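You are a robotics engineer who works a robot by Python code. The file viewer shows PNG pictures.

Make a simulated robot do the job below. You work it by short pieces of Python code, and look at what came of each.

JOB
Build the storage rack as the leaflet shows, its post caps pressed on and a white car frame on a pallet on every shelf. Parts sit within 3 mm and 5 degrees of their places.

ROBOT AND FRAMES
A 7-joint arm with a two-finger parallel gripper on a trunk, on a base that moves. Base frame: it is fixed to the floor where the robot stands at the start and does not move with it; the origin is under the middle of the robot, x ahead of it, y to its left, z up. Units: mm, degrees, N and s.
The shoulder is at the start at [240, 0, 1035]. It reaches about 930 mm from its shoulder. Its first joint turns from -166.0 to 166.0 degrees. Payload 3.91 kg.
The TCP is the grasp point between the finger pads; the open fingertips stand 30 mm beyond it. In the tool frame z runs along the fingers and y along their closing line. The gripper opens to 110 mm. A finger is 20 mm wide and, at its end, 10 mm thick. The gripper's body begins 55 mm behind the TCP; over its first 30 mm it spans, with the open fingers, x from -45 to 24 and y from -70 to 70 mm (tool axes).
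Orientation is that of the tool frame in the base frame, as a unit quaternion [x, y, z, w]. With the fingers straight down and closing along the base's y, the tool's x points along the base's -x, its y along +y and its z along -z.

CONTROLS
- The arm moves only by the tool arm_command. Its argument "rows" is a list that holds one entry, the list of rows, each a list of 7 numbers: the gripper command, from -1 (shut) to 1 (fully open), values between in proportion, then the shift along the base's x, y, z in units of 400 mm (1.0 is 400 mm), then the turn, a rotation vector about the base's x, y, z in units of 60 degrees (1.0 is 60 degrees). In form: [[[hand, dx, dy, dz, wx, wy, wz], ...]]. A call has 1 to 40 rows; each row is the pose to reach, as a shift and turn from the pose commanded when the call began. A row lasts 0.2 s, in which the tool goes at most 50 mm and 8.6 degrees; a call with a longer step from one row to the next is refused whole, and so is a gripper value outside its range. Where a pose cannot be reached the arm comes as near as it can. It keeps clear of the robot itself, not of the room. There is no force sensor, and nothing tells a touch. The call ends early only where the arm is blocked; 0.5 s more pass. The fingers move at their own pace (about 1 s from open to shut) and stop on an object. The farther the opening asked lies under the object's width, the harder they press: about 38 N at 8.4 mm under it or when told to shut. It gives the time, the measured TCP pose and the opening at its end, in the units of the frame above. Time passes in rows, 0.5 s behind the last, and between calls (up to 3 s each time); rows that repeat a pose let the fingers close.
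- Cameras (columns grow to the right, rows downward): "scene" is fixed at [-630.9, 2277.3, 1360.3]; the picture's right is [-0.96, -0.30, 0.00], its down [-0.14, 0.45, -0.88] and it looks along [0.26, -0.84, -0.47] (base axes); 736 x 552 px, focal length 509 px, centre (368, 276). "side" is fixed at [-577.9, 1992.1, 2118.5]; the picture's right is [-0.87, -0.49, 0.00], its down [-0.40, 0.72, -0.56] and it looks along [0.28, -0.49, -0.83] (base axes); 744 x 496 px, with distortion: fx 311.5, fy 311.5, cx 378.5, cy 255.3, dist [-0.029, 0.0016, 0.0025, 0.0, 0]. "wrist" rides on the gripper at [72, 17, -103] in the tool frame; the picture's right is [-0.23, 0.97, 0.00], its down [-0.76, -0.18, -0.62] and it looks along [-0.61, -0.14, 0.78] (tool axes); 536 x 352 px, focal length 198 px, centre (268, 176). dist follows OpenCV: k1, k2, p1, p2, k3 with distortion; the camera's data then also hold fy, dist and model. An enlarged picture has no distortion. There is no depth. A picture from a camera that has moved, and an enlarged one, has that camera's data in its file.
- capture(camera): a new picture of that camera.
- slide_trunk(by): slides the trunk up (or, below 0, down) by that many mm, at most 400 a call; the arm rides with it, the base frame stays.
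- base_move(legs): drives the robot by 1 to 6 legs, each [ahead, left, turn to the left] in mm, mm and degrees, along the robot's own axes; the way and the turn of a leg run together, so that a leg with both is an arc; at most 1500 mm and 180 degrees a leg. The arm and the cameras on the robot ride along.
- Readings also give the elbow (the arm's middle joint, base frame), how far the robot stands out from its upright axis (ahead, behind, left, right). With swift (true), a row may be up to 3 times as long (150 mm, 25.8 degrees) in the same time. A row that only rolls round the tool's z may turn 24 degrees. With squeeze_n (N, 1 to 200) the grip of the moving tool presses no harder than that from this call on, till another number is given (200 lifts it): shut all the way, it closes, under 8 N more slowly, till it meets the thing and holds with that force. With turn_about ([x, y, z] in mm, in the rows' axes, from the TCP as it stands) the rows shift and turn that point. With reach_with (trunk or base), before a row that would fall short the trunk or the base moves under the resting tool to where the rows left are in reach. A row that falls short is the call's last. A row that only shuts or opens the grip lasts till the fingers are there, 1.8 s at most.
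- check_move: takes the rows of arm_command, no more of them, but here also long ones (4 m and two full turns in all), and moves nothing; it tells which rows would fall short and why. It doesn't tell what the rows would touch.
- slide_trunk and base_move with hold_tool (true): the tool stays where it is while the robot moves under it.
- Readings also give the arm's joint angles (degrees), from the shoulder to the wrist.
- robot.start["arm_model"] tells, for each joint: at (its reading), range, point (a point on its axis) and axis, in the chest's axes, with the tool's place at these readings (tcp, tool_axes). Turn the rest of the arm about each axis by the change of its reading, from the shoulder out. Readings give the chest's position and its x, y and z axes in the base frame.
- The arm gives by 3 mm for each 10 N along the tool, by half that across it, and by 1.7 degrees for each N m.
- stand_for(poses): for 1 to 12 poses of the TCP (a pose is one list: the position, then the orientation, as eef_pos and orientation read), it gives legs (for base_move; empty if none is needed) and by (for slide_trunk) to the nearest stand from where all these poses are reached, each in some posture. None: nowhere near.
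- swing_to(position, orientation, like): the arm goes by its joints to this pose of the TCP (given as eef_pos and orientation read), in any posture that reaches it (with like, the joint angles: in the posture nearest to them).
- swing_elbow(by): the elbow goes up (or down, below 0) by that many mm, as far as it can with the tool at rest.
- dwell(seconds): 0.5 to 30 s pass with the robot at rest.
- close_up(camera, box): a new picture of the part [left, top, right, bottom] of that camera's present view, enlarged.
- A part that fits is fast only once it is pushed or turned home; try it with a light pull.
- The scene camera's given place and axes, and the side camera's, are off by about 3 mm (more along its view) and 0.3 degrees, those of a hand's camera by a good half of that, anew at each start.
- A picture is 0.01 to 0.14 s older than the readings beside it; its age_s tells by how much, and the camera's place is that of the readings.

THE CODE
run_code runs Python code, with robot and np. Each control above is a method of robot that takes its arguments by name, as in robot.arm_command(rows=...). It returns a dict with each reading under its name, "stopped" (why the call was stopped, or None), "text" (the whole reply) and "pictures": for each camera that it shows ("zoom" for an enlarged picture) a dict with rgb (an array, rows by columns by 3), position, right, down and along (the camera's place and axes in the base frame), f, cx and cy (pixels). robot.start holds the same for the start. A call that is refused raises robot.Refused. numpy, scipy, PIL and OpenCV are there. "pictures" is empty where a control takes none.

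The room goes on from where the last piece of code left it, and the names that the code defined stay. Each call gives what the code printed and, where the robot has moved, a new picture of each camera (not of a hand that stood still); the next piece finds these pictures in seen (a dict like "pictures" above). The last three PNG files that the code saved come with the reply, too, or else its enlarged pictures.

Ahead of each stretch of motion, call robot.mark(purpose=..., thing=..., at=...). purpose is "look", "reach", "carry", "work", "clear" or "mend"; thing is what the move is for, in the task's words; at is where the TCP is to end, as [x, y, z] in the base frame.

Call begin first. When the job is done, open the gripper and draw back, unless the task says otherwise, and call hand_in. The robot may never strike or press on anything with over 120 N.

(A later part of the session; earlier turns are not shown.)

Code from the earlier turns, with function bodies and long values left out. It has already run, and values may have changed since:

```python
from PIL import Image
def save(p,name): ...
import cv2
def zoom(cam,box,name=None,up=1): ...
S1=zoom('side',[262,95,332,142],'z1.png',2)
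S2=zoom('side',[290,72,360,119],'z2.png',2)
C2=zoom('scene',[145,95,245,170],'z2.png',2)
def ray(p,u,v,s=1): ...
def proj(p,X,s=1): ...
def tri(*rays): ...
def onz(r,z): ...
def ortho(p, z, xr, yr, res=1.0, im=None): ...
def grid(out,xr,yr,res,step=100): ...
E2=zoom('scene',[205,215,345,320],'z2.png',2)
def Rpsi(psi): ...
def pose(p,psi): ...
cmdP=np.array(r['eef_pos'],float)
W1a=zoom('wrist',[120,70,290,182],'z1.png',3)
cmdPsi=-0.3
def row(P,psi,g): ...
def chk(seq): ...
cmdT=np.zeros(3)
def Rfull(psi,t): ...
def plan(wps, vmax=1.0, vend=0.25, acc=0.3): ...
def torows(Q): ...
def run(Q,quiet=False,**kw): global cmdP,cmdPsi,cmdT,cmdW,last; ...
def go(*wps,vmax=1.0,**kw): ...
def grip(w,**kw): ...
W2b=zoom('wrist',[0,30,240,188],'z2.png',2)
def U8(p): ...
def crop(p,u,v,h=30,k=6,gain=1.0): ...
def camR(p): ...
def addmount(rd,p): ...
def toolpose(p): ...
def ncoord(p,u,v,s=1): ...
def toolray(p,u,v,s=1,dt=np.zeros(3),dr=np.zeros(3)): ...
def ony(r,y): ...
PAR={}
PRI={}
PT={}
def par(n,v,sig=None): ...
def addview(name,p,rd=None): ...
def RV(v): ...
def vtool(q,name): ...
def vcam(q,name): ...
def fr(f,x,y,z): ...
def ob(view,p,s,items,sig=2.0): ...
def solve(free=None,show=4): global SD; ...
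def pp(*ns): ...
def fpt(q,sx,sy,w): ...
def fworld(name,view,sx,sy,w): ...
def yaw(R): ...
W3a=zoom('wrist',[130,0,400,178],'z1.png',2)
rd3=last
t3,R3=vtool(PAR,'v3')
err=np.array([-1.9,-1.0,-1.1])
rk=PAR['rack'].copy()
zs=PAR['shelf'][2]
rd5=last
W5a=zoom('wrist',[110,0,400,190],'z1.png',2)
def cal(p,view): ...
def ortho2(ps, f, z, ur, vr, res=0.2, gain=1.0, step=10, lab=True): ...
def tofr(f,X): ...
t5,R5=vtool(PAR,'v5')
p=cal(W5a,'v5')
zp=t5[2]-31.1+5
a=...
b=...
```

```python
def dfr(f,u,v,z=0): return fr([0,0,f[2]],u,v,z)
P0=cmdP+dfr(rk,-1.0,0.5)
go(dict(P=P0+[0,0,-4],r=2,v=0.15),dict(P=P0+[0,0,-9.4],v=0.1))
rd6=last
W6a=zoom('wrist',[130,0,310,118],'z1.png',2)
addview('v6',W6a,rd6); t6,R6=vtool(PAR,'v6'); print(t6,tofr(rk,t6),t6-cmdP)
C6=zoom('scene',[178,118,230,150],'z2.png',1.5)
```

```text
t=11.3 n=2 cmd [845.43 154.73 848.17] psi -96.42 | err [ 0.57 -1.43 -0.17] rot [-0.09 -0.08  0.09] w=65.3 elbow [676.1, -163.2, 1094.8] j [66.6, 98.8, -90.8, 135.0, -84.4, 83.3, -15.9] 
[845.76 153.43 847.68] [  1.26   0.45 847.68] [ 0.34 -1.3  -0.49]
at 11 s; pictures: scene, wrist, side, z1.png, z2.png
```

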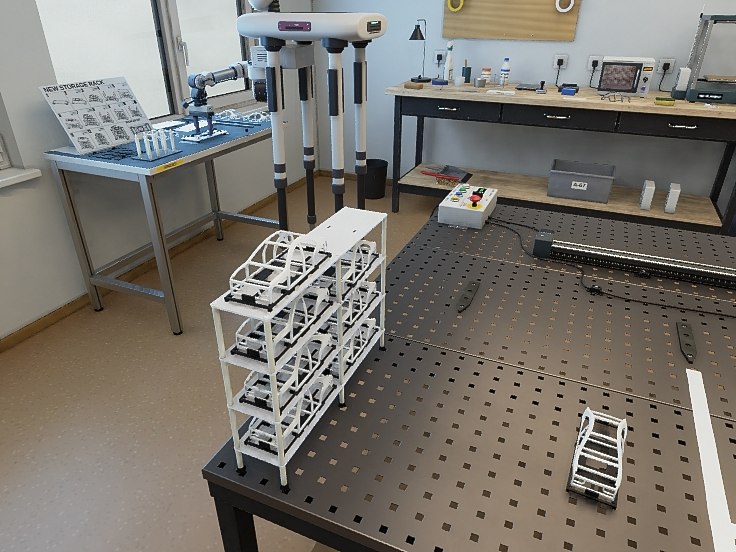

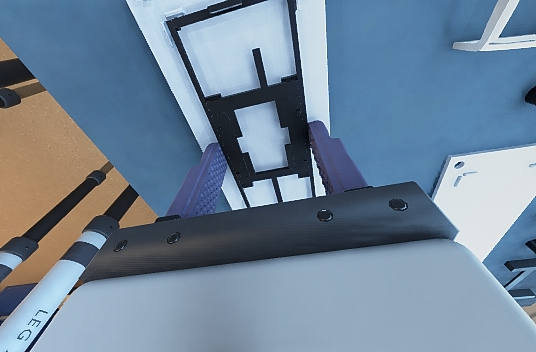

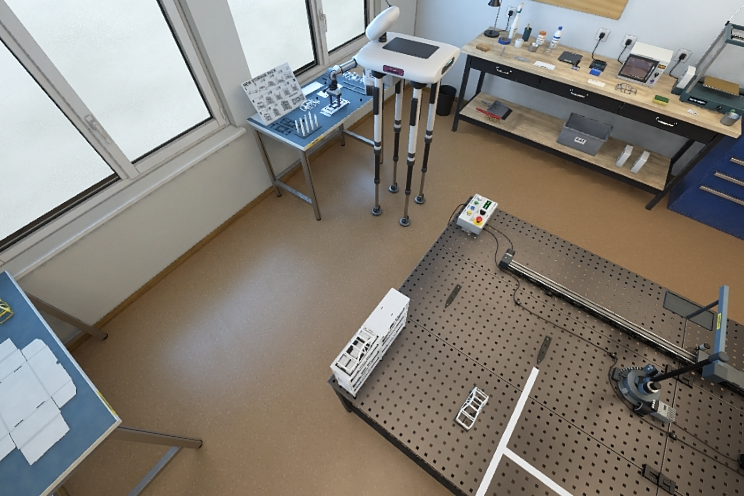

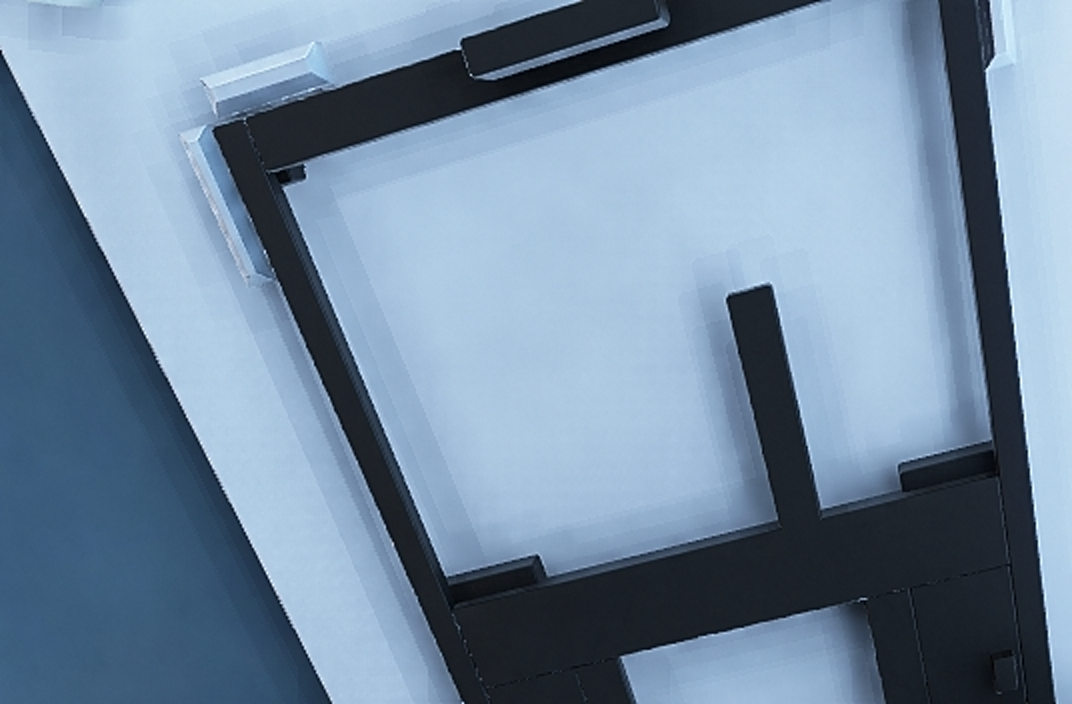

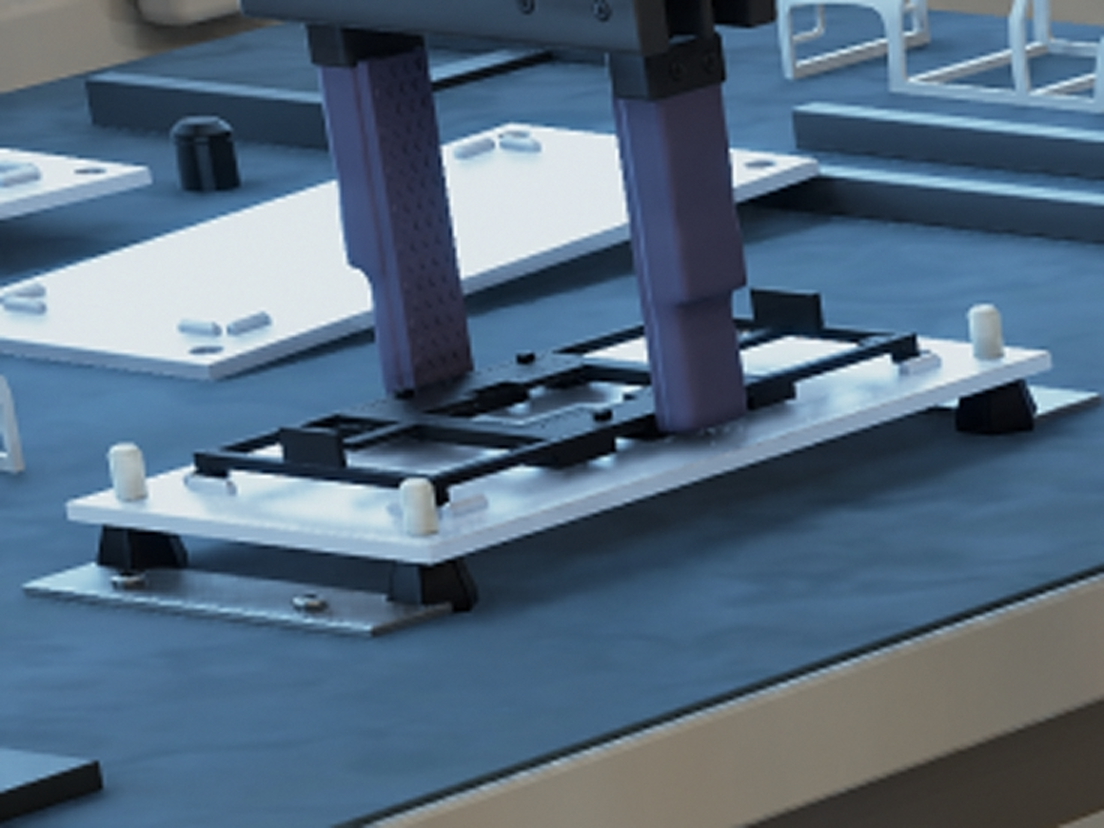

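```python
pc=cal(C6,'scene')
for n,X,uv in [('palBL',fr(rk,33,83,zs+5),(194,455)),('palFR',fr(rk,-33,-83,zs+5),(915,335)),('shBL',PT['shelfBL'](PAR),(66,503)),('shFR',PT['shelfFR'](PAR),(1051,352)),('pinBL',PT['pinBL'](PAR),(124,447)),('pinFR',PT['pinFR'](PAR),(983,308))]:
    print(n,proj(pc,X,1.5),uv)
print('px/mm',proj(pc,fr(rk,0,0,zs),1.5)-proj(pc,fr(rk,0,0,zs+1),1.5))
p=cal(W6a,'v6')
for u,v in[(0,50),(328,703)]: print('edge',tofr(rk,onz(ray(p,u,v,2),zs)))
for u,v in[(213,129),(461,703),(990,0),(1056,703)]: print('pallet',tofr(rk,onz(ray(p,u,v,2),t6[2]-26.1)))
# car A
s2=cal(S2,'side'); s1=cal(S1,'side'); w1=cal(W1a,'v1'); c2=cal(C2,'scene')
print('sill rear',tri(ray(s2,437,799,2),ray(w1,1255,880,3)))
print('sill front',tri(ray(s2,575,730,2),ray(w1,1029,880,3)))
print('front bottom',tri(ray(s2,644,689,2),ray(w1,908,885,3),ray(c2,501,613,2)))
```

```text
palBL [198.66 464.5 ] (194, 455)
palFR [923.37 342.75] (915, 335)
shBL [ 64.79 503.22] (66, 503)
shFR [1052.25  350.7 ] (1051, 352)
pinBL [125.13 450.65] (124, 447)
pinFR [983.84 310.57] (983, 308)
px/mm [0.65 4.51]
edge [-49.54  93.53 815.37]
edge [-50.01  32.32 815.37]
pallet [-31.74  83.84 821.58]
pallet [-32.    30.75 821.58]
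pallet [ 35.34  76.99 821.58]
pallet [ 34.4   15.35 821.58]
sill rear (array([1002.35,  271.77,  799.66]), [0.02, 0.02])
sill front (array([987.81, 205.39, 797.49]), [0.27, 0.27])
front bottom (array([979.92, 170.62, 799.25]), [0.68, 0.36, 0.48])
at 11 s; pictures: none, as the robot has not moved
```

```python
def rowsQ(*qs): return np.array([np.r_[P,cmdPsi,cmdT,w] for P,w in qs])
P0=cmdP+dfr(rk,-1.0,-0.5,-1.6)
run(rowsQ((P0,0),(P0,0),(P0,82)))
W7a=zoom('wrist',[130,0,400,178]); addview('v7',W7a,last); t7,R7=vtool(PAR,'v7'); print(tofr(rk,t7),t7-cmdP)
robot.mark(purpose='reach',thing='first car frame',at=[1026,238,836])
go(dict(P=cmdP+[0,0,75],r=40),dict(P=[1026,238,925],psi=-102.3,w=84,r=15),dict(P=[1026,238,905],v=0.5))
rd8=last; W8a=zoom('wrist',[150,0,420,178],'z1.png',2); W8b=zoom('wrist',[190,90,370,208],'z2.png',2); addview('v8',W8a,rd8)
C8=zoom('scene',[178,118,230,150],'z3.png',1.5)
```

```text
t=12.3 n=3 cmd [844.38 154.35 846.57] psi -96.42 | err [ 0.62 -1.85  0.23] rot [-0.16  0.01  0.09] w=82.2 elbow [676.7, -164.1, 1089.6] j [66.6, 98.7, -91.1, 135.0, -84.6, 83.2, -16.0] 
[  0.91  -0.34 846.18] [ 0.95 -1.66 -0.38]
t=14.5 n=8 cmd [1026.  238.  905.] psi -102.30 | err [1.4 1.3 0.8] rot [-0.27 -0.22  0.12] w=84.4 elbow [800.7, -45.8, 1114.7] j [38.4, 102.5, -90.6, 95.9, -77.8, 88.3, -20.7]
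at 15 s; pictures: scene, wrist, side, z1.png, z2.png, z3.png
```

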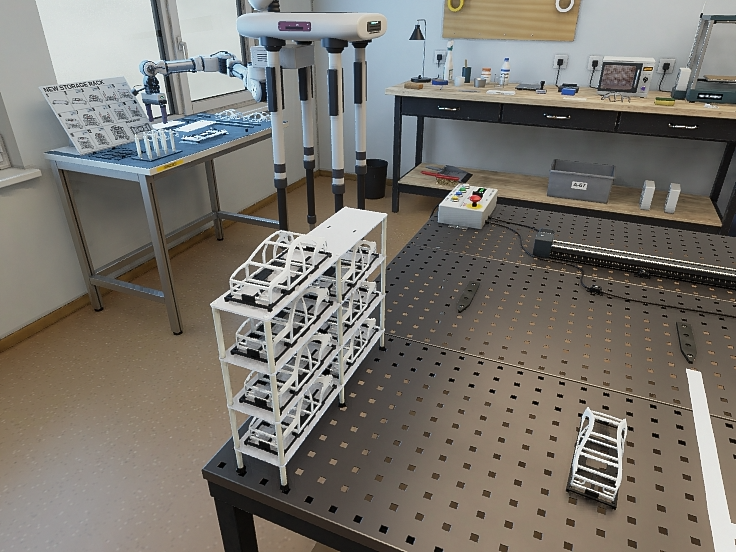

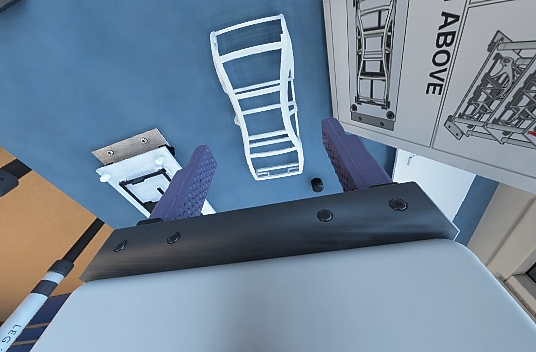

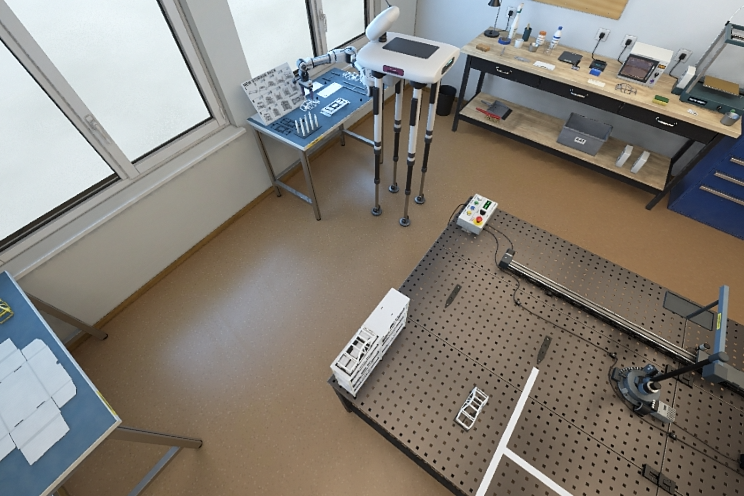

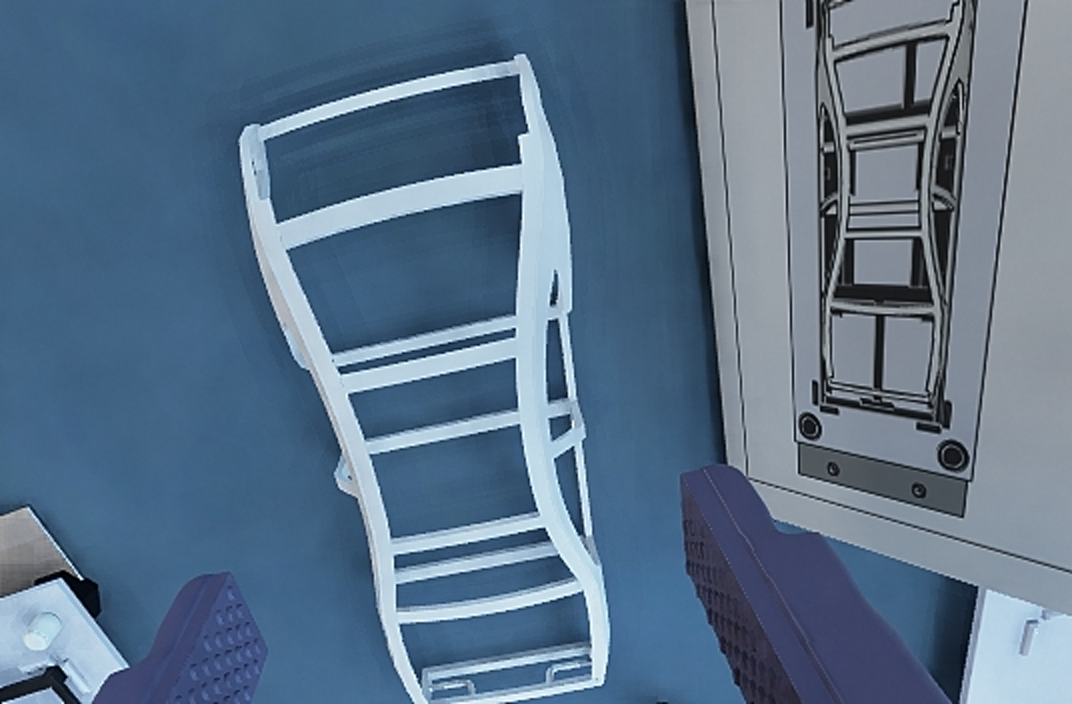

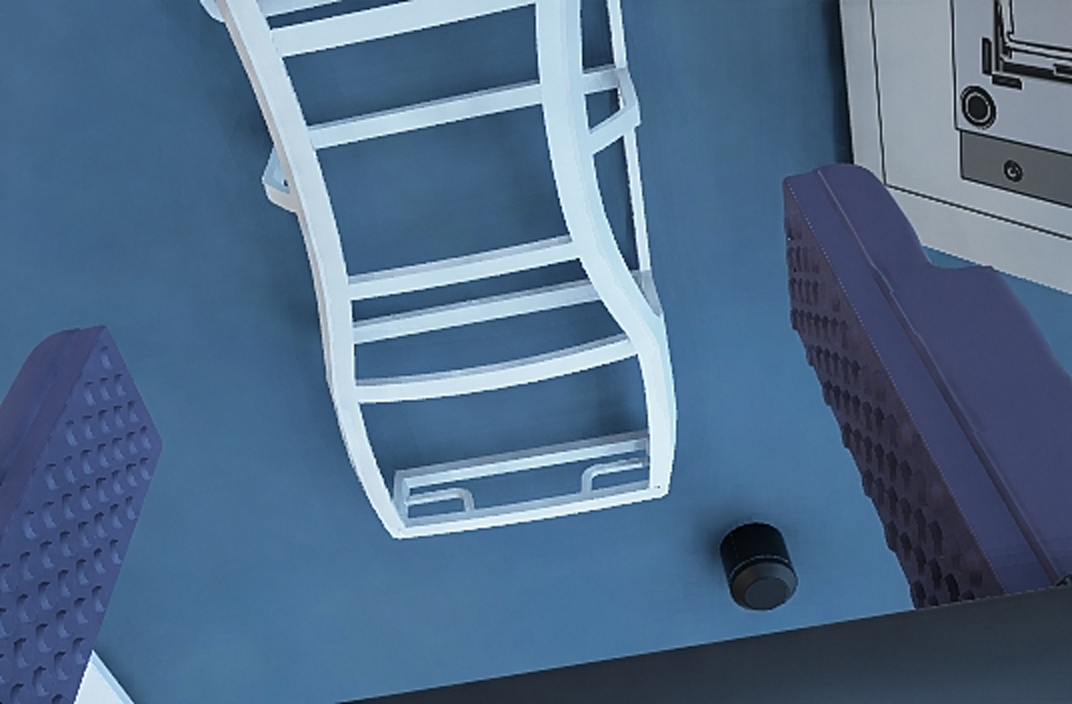

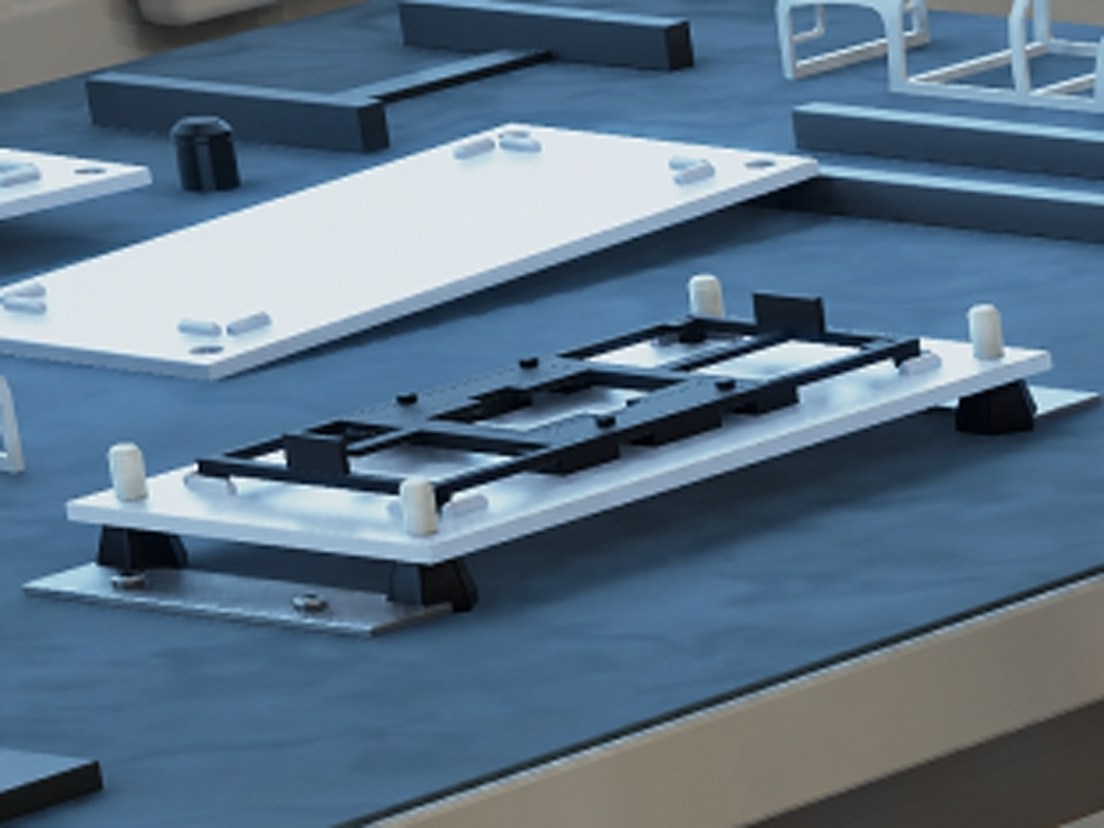

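```python
e2=cal(E2,'scene')
def ex(z): return [onz(ray(e2,u,v,2),z) for u,v in [(201,867),(690,978),(1334,399)]]
for z in (1000,1050,1100):
    A,B,C=ex(z); print(z,np.linalg.norm(A-B),np.linalg.norm(C-B),np.degrees(np.arccos((A-B)@(C-B)/np.linalg.norm(A-B)/np.linalg.norm(C-B))))
from scipy.optimize import brentq
z=brentq(lambda z:np.linalg.norm(ex(z)[2]-ex(z)[1])-165.7,800,1300); A,B,C=ex(z); ev=(C-B)/165.7; eu=np.array([-ev[1],ev[0],0]); eu*=np.sign(eu@(A-B)); O=(A+C)/2
print(z,np.linalg.norm(A-B))
for n,(u,v) in dict(sillF=(883,792),sillR=(1150,548),frontb=(690,935),frontbL=(275,842),tabF_R=(520,925),tabF_Rb=(532,915)).items():
    X=onz(ray(e2,u,v,2),z)-O; print(n,round(X@eu,1),round(X@ev,1))
# car A model
par('carA',[1026,238,-12.3]); 
def carpt(name,init,fixz=False):
    par('c_'+name,init)
def defcar(cn):
    for name in CARP:
        for sd,a in(('N',-1),('F',1)):
            PT[f'{cn}_{name}{sd}']=lambda q,name=name,a=a,cn=cn: fr(q[cn],a*q['c_'+name][0],q['c_'+name][1],q['zt'][0]+q['c_'+name][2])
CARP=dict(fb=[29,-76,0],sf=[31,-40,0],sr=[31,28,0],knee=[32,-4,20],rt=[28,76,12],ft=[28,-76,22])
for k,v in CARP.items(): par('c_'+k,v,[20,20,0.3 if v[2]==0 else 20])
PRI['c_sf']=(np.array([31,-40,0.]),np.array([20,0.01,0.3]))
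defcar('carA')
ob('side',S2,2,dict(carA_fbN=(644,689),carA_sfN=(575,730),carA_srN=(437,799),carA_ftN=(636,630),carA_ftF=(538,577)),2.5)
ob('v1',W1a,3,dict(carA_fbN=(905,885),carA_sfN=(1029,880),carA_srN=(1255,880),carA_ftN=(892,925)),2.5)
ob('scene',C2,2,dict(carA_fbN=(501,613),carA_ftN=(491,550)),2.5)
ob('v8',W8b,2,dict(carA_sfF=(651,271),carA_kneeN=(262,181),carA_kneeF=(640,122),carA_ftN=(398,539),carA_ftF=(669,492)),3)
ob('v8',W8a,2,dict(carA_rtN=(245,126),carA_rtF=(526,55)),3)
solve(); pp('carA',*['c_'+k for k in CARP])
w8=[cal(W8a,'v8'),cal(W8b,'v8')]
Image.fromarray(np.vstack([ortho2(w8,PAR['carA'],PAR['zt'][0]+h,(-45,45),(-100,100),0.18) for h in (2,12)])).save('z1.png')
```

```text
1000 74.81355387718973 187.57782473293116 90.67684820143913
1050 64.40300784158597 161.475768642317 90.67684820143911
1100 53.99246180598222 135.37371255170288 90.67684820143909
1041.9082402110043 66.0878005974337
sillF -31.5 -36.9
sillR -30.8 33.0
frontb -28.0 -74.4
frontbL 28.6 -75.0
tabF_R -8.8 -80.0
tabF_Rb -8.8 -77.6
rms 0.78 [('scene', 'shelfFL', 4.8), ('v2', 'shelfFL', 3.0), ('side', 'shelfFL', 2.9), ('v8', 'carA_kneeN', 2.7)]
carA [1026.87  238.89  -13.92] +- [0.61 0.75 0.37]
c_fb [ 29.25 -77.7   -0.09] +- [1.02 0.93 0.29]
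c_sf [ 31.68 -40.    -0.11] +- [0.58 0.01 0.3 ]
c_sr [31.8  26.21 -0.01] +- [1.11 0.91 0.3 ]
c_knee [30.29  3.6  29.  ] +- [1.2  2.79 6.97]
c_rt [27.8  73.46 19.86] +- [ 1.64  0.82 11.03]
c_ft [ 28.51 -78.4   20.29] +- [0.38 0.79 0.7 ]
at 15 s; pictures: z1.png
```

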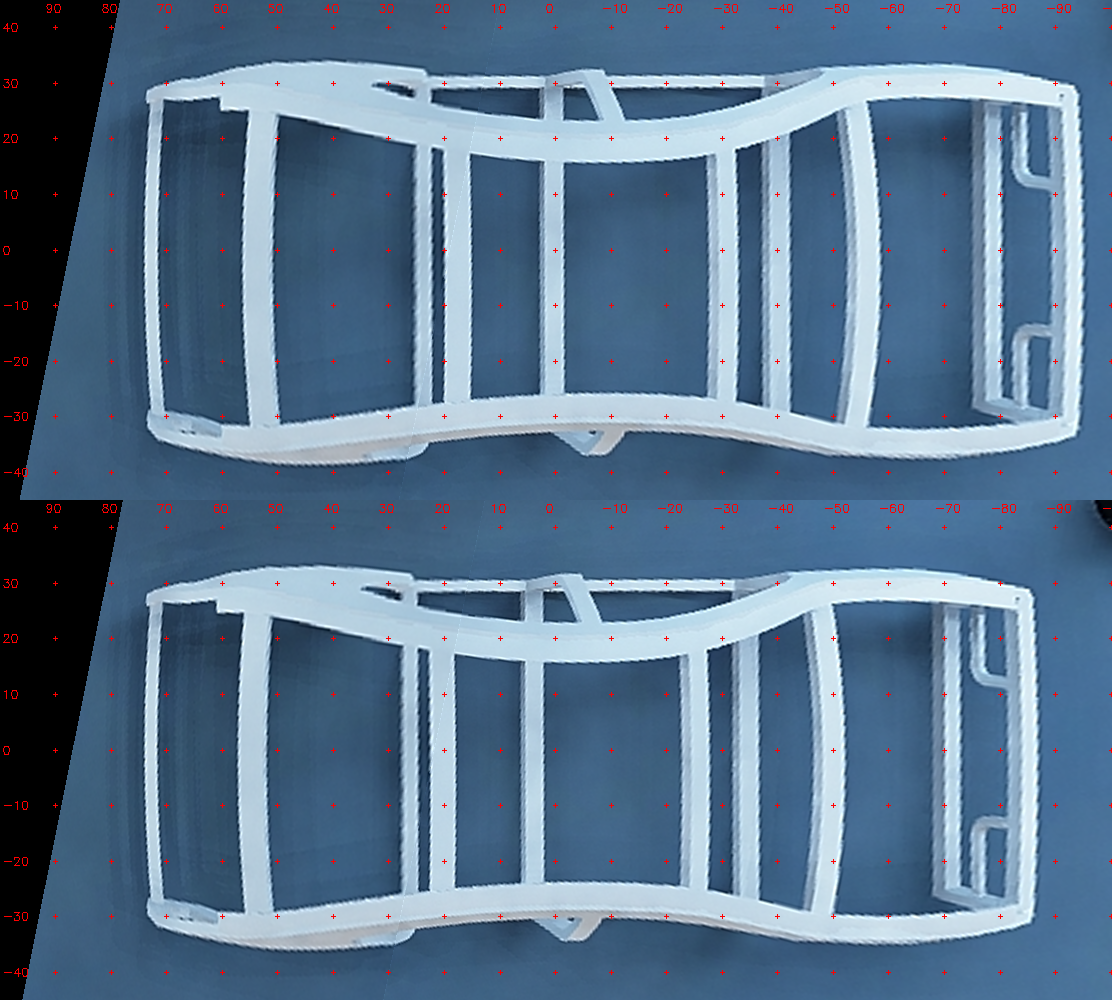

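```python
cA=PAR['carA']; zt=PAR['zt'][0]
print([tofr(cA,onz(ray(w8[0],u,v,2),zt+3)) for u,v in[(685,0),(722,460)]])
t8,R8=vtool(PAR,'v8'); err=t8-cmdP; print(err,yaw(R8))
tgt=fr(cA,0,-2.5,zt+31.3)
go(dict(P=np.r_[(tgt-err)[:2],890],psi=cA[2]-90,w=77,r=8,v=0.5),dict(P=tgt-err,v=0.45))
rd9=last; W9a=zoom('wrist',[130,0,400,200],'z1.png',2); addview('v9',W9a,rd9); t9,R9=vtool(PAR,'v9'); print(tofr(cA,t9),t9-cmdP)
```

```text
[array([ 60.9 ,  75.43, 802.9 ]), array([ 68.21, -21.77, 802.9 ])]
[0.55 1.05 0.57] [-0.27 -0.08  0.08]
t=16.2 n=4 cmd [1025.72  235.42  830.64] psi -103.92 | err [-0.62 -0.92  0.26] rot [-0.25 -0.05  0.12] w=77.7 elbow [806.0, -49.0, 1077.6] j [38.4, 97.4, -96.7, 97.3, -83.6, 82.7, -18.4] 
[  0.01  -3.63 830.71] [ 0.3  -0.05  0.07]
at 16 s; pictures: scene, wrist, side, z1.png
```

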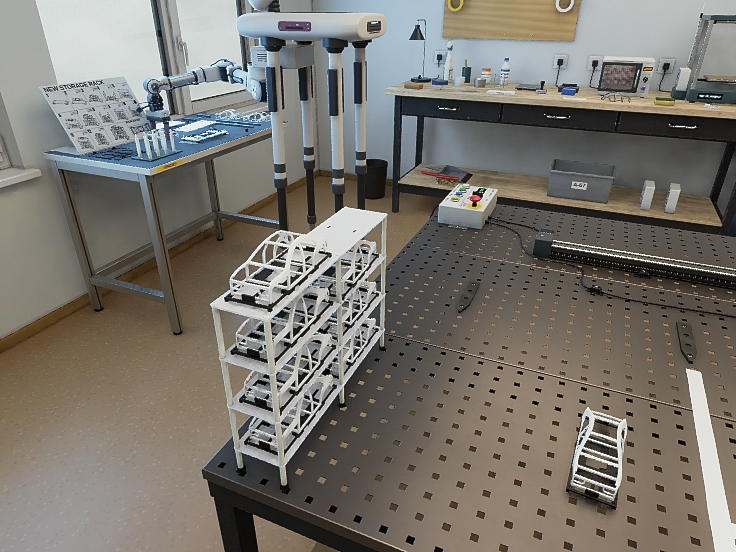

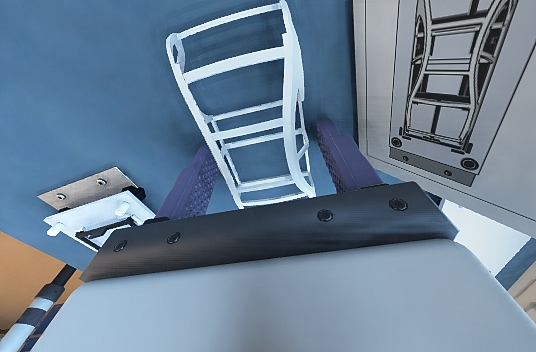

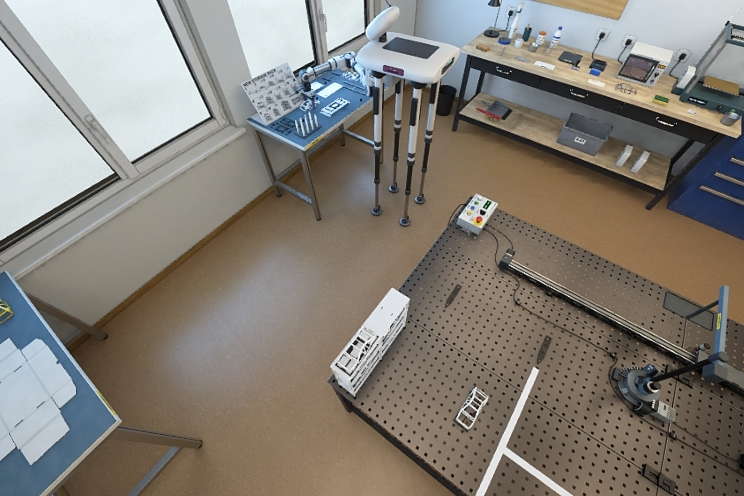

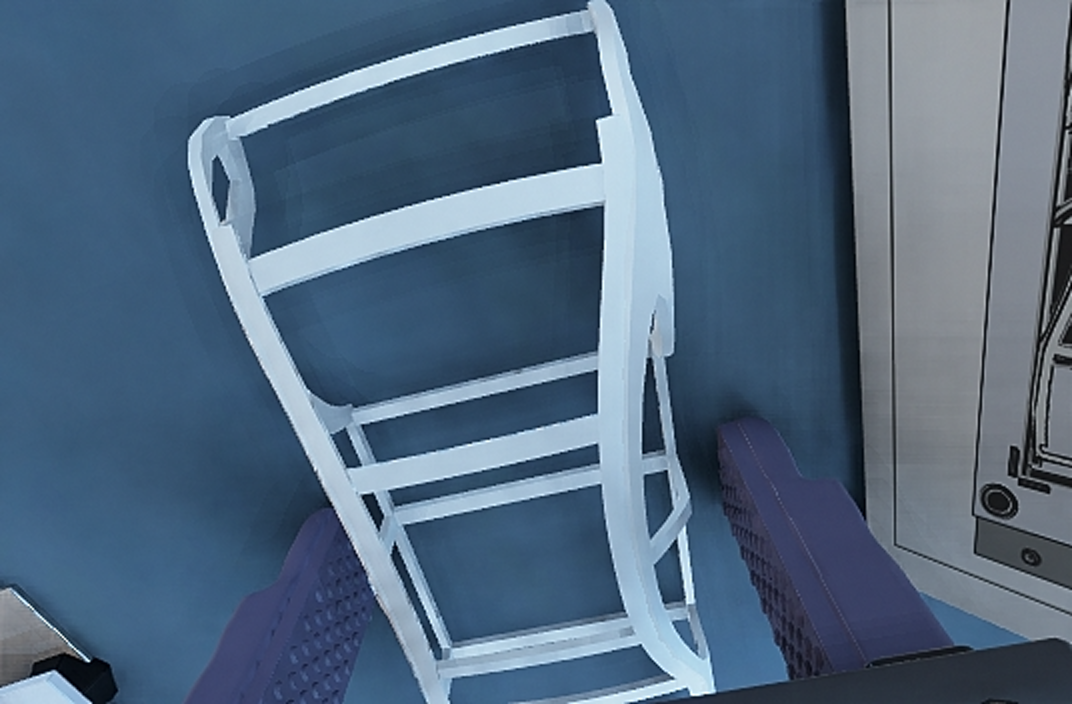

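```python
grip(0,squeeze_n=14)
W10=zoom('wrist',[130,0,400,200])
assert 58<last['gripper_width']<66
rk=PAR['rack'].copy(); zs=PAR['shelf'][2]; print(rk,zs,zt)
hold_h=t9[2]-zt
err=np.array([0.3,-1.5,-0.8])
tgt=fr(rk,0,-1.1,zs+5.5+hold_h)
robot.mark(purpose='carry',thing='first car frame',at=list(map(float,tgt)))
go(dict(P=cmdP+[-3,0,60],r=30,v=0.7),dict(P=tgt-err+[0,0,40],psi=rk[2]-90,r=22,v=0.8),dict(P=tgt-err+[0,0,14],v=0.3))
rd11=last; W11a=zoom('wrist',[130,0,400,200],'z1.png',2); addview('v11',W11a,rd11); t11,R11=vtool(PAR,'v11'); print(tofr(rk,t11),t11-cmdP)
W11b=zoom('wrist',[150,0,310,105],'z2.png',2)
C11=zoom('scene',[178,112,230,146],'z3.png',1.5)
```

```text
t=17.9 n=1 cmd [1025.72  235.42  830.64] psi -103.92 | err [-0.52 -0.92  0.16] rot [-0.25 -0.05  0.12] w=62.9 elbow [806.0, -49.0, 1077.6] j [38.4, 97.3, -96.7, 97.3, -83.6, 82.7, -18.4] 
[844.68 153.18  -6.4 ] 815.3062571890885 799.901846755746
t=20.1 n=9 cmd [844.25 153.59 866.41] psi -96.40 | err [-0.45 -1.49 -0.91] rot [-0.33 -0.14 -0.24] w=62.9 elbow [672.2, -164.0, 1105.1] j [67.3, 101.2, -87.8, 135.1, -80.7, 83.7, -16.1] 
[ -0.67  -0.99 865.37] [-0.36 -1.32 -1.03]
at 20 s; pictures: scene, wrist, side, z1.png, z2.png, z3.png
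```

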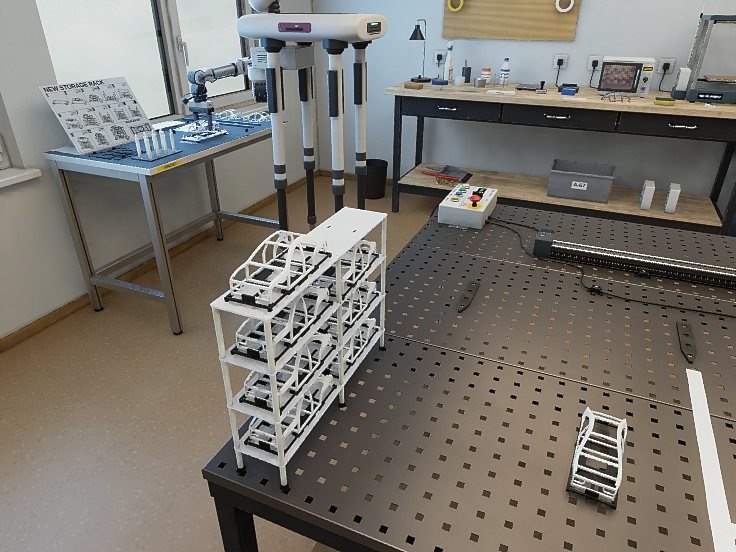

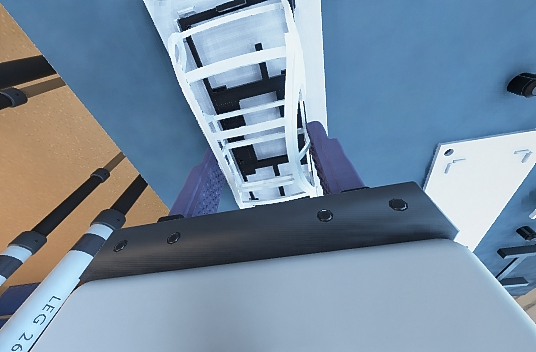

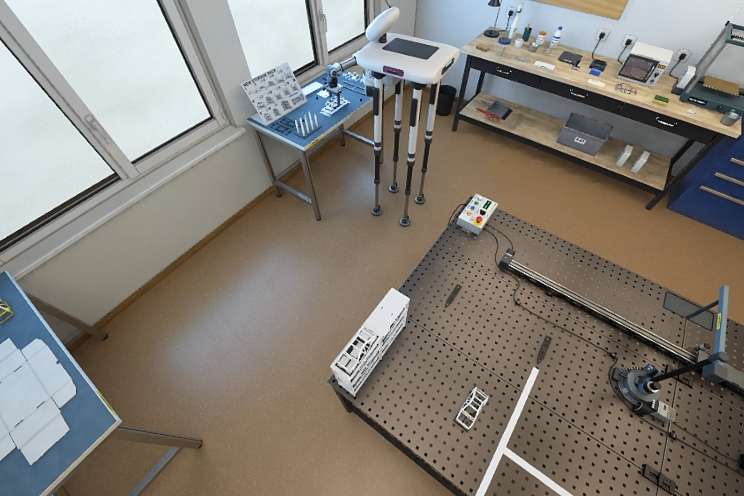

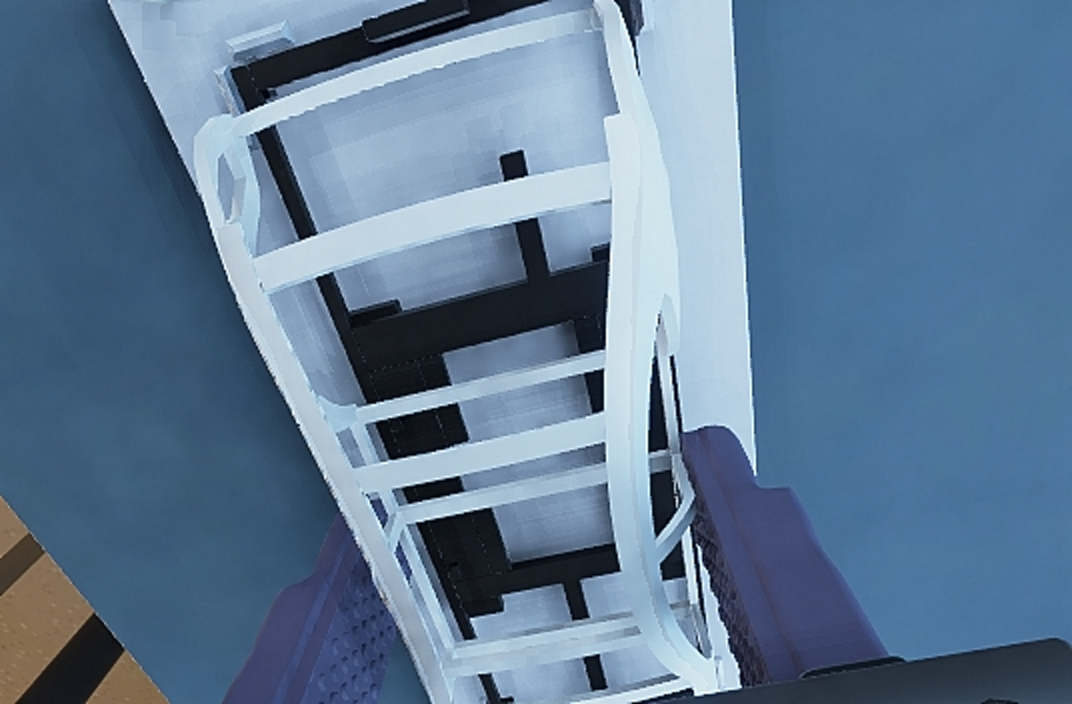

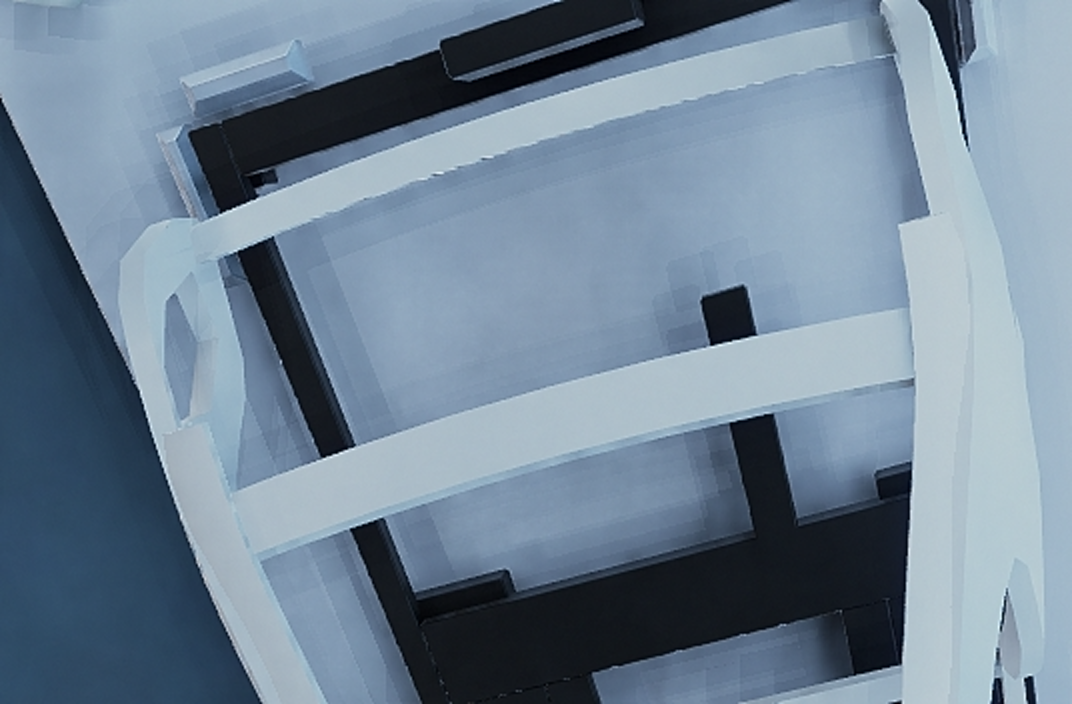

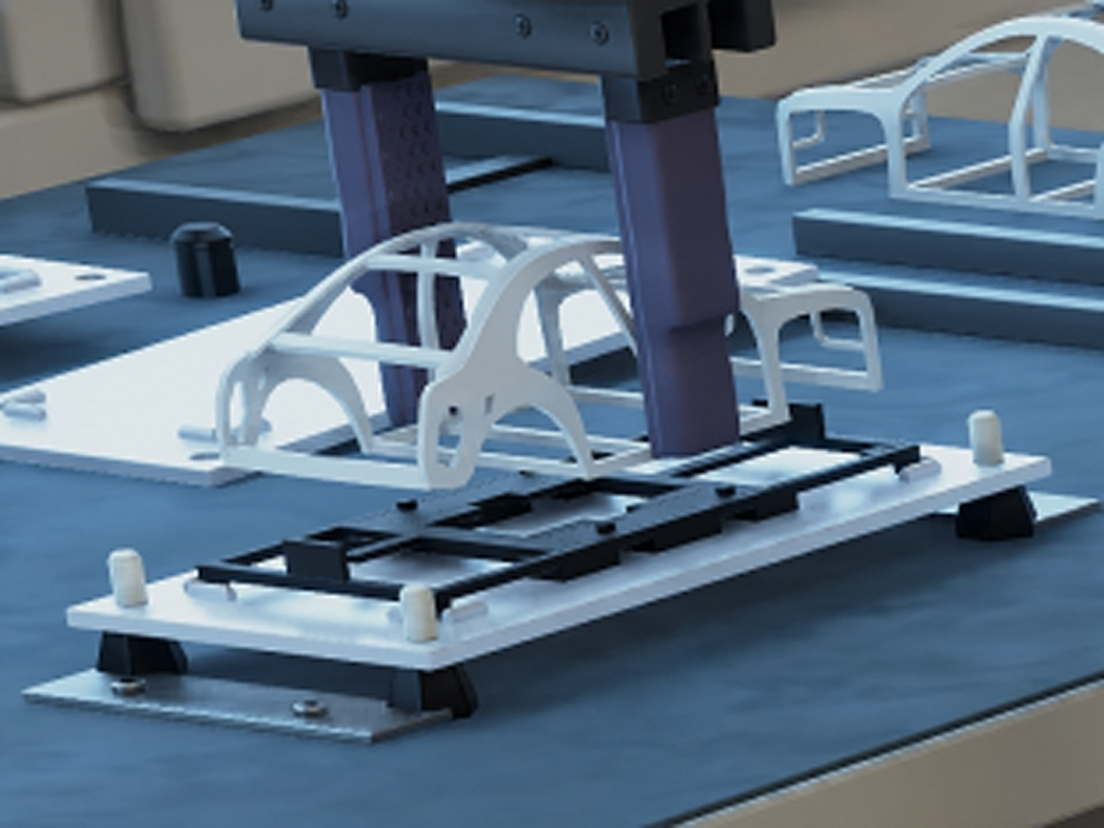

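```python
pa=cal(W11a,'v11'); pb=cal(W11b,'v11'); zc=t11[2]-hold_h; zp=zs+5.5
def show(p,s,z,f,**pts):
    for n,(u,v) in pts.items(): print(n,tofr(f,onz(ray(p,u,v,s),z)))
show(pa,2,zs,rk,e1=(107,0),e2=(195,172),e3=(733,0),e4=(755,470))
show(pb,2,zp,rk,pcorner=(189,131),pedge=(420,703),pedgeF=(968,145),tabin1=(456,82),tabin2=(643,26))
show(pb,2,zp+7,rk,tabtop1=(449,75),tabtop2=(637,17))
show(pb,2,zc+8,rk,rearmid=(555,100),rearL=(200,222),rearR=(878,18))
show(pa,2,zc+2,rk,barL=(358,421),barR=(603,363),midL=(405,524),midR=(606,480),sillF1=(677,430),sillN1=(410,560))
Image.fromarray(np.vstack([ortho2([pa,pb],rk,h,(-45,45),(-70,100),0.18) for h in (zp,zc+2)])).save('z1.png')
```

```text
e1 [-49.79  96.26 815.31]
e2 [-48.61  71.33 815.31]
e3 [ 50.74  72.42 815.31]
e4 [ 50.19 -14.85 815.31]
pcorner [-32.63  83.06 820.81]
pedge [-32.97  31.86 820.81]
pedgeF [ 33.68  66.32 820.81]
tabin1 [ -8.61  80.75 820.81]
tabin2 [  8.14  80.52 820.81]
tabtop1 [ -7.73  80.88 827.81]
tabtop2 [  8.31  80.75 827.81]
rearmid [  2.06  76.81 842.57]
rearL [-27.13  76.22 842.57]
rearR [ 26.19  75.78 842.57]
barL [-30.43  26.36 836.57]
barR [ 18.93  26.27 836.57]
midL [-29.75   1.92 836.57]
midR [ 15.12   2.14 836.57]
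sillF1 [ 30.96   9.73 836.57]
sillN1 [-32.    -7.29 836.57]
at 20 s; pictures: z1.png
```

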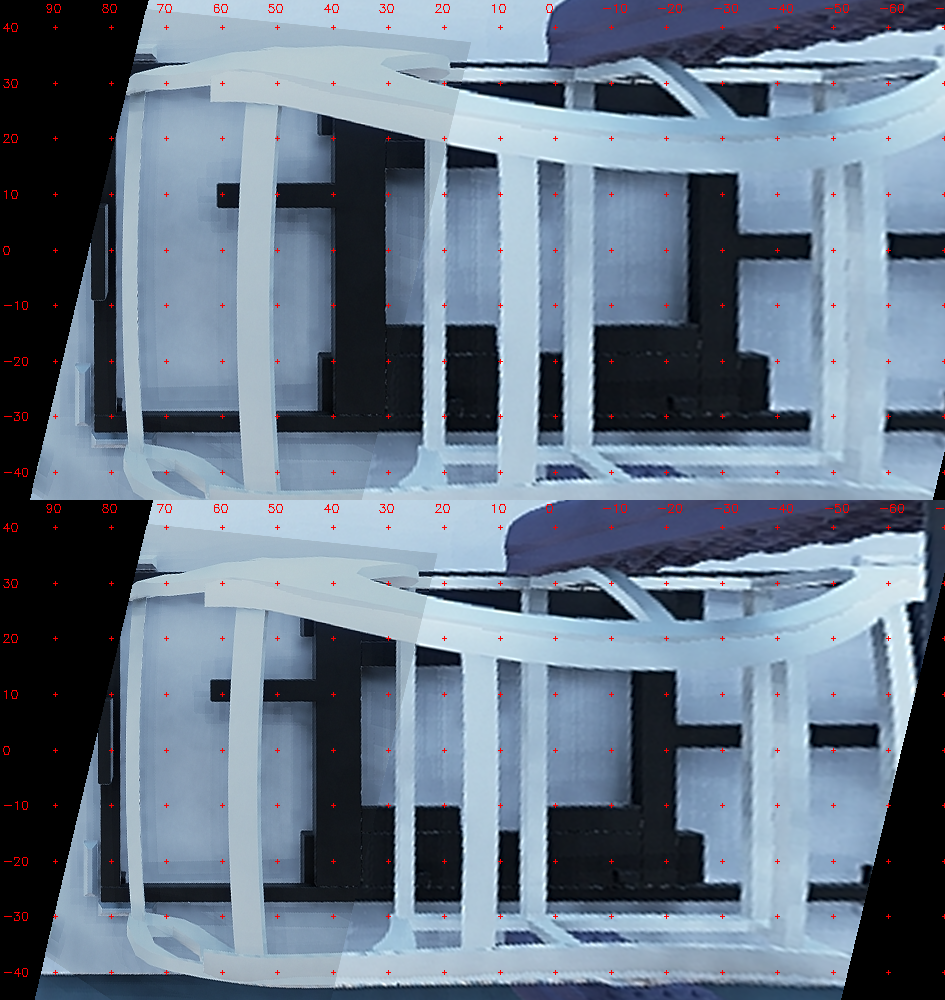

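```python
P0=cmdP+dfr(rk,0.7,0.7); zc_t=zp+hold_h+0.3
go(dict(P=np.r_[P0[:2],zc_t+8],r=2,v=0.2),dict(P=np.r_[P0[:2],zc_t],v=0.1))
rd12=last; W12a=zoom('wrist',[130,0,400,200],'z1.png',2); addview('v12',W12a,rd12); t12,R12=vtool(PAR,'v12'); print(tofr(rk,t12),t12-cmdP,zp+hold_h)
C12=zoom('scene',[178,112,230,146],'z3.png',1.5)
```

```text
t=21.1 n=3 cmd [845.03 154.2  851.91] psi -96.40 | err [-0.83  0.6   3.49] rot [-0.2  -0.64 -0.24] w=63.0 elbow [676.0, -164.9, 1101.6] j [66.9, 100.6, -89.6, 135.4, -82.8, 82.7, -15.6] 
[ -0.6    0.64 855.09] [-0.88 -0.32  3.18] 851.6094369064817
at 21 s; pictures: scene, wrist, side, z1.png, z3.png
```

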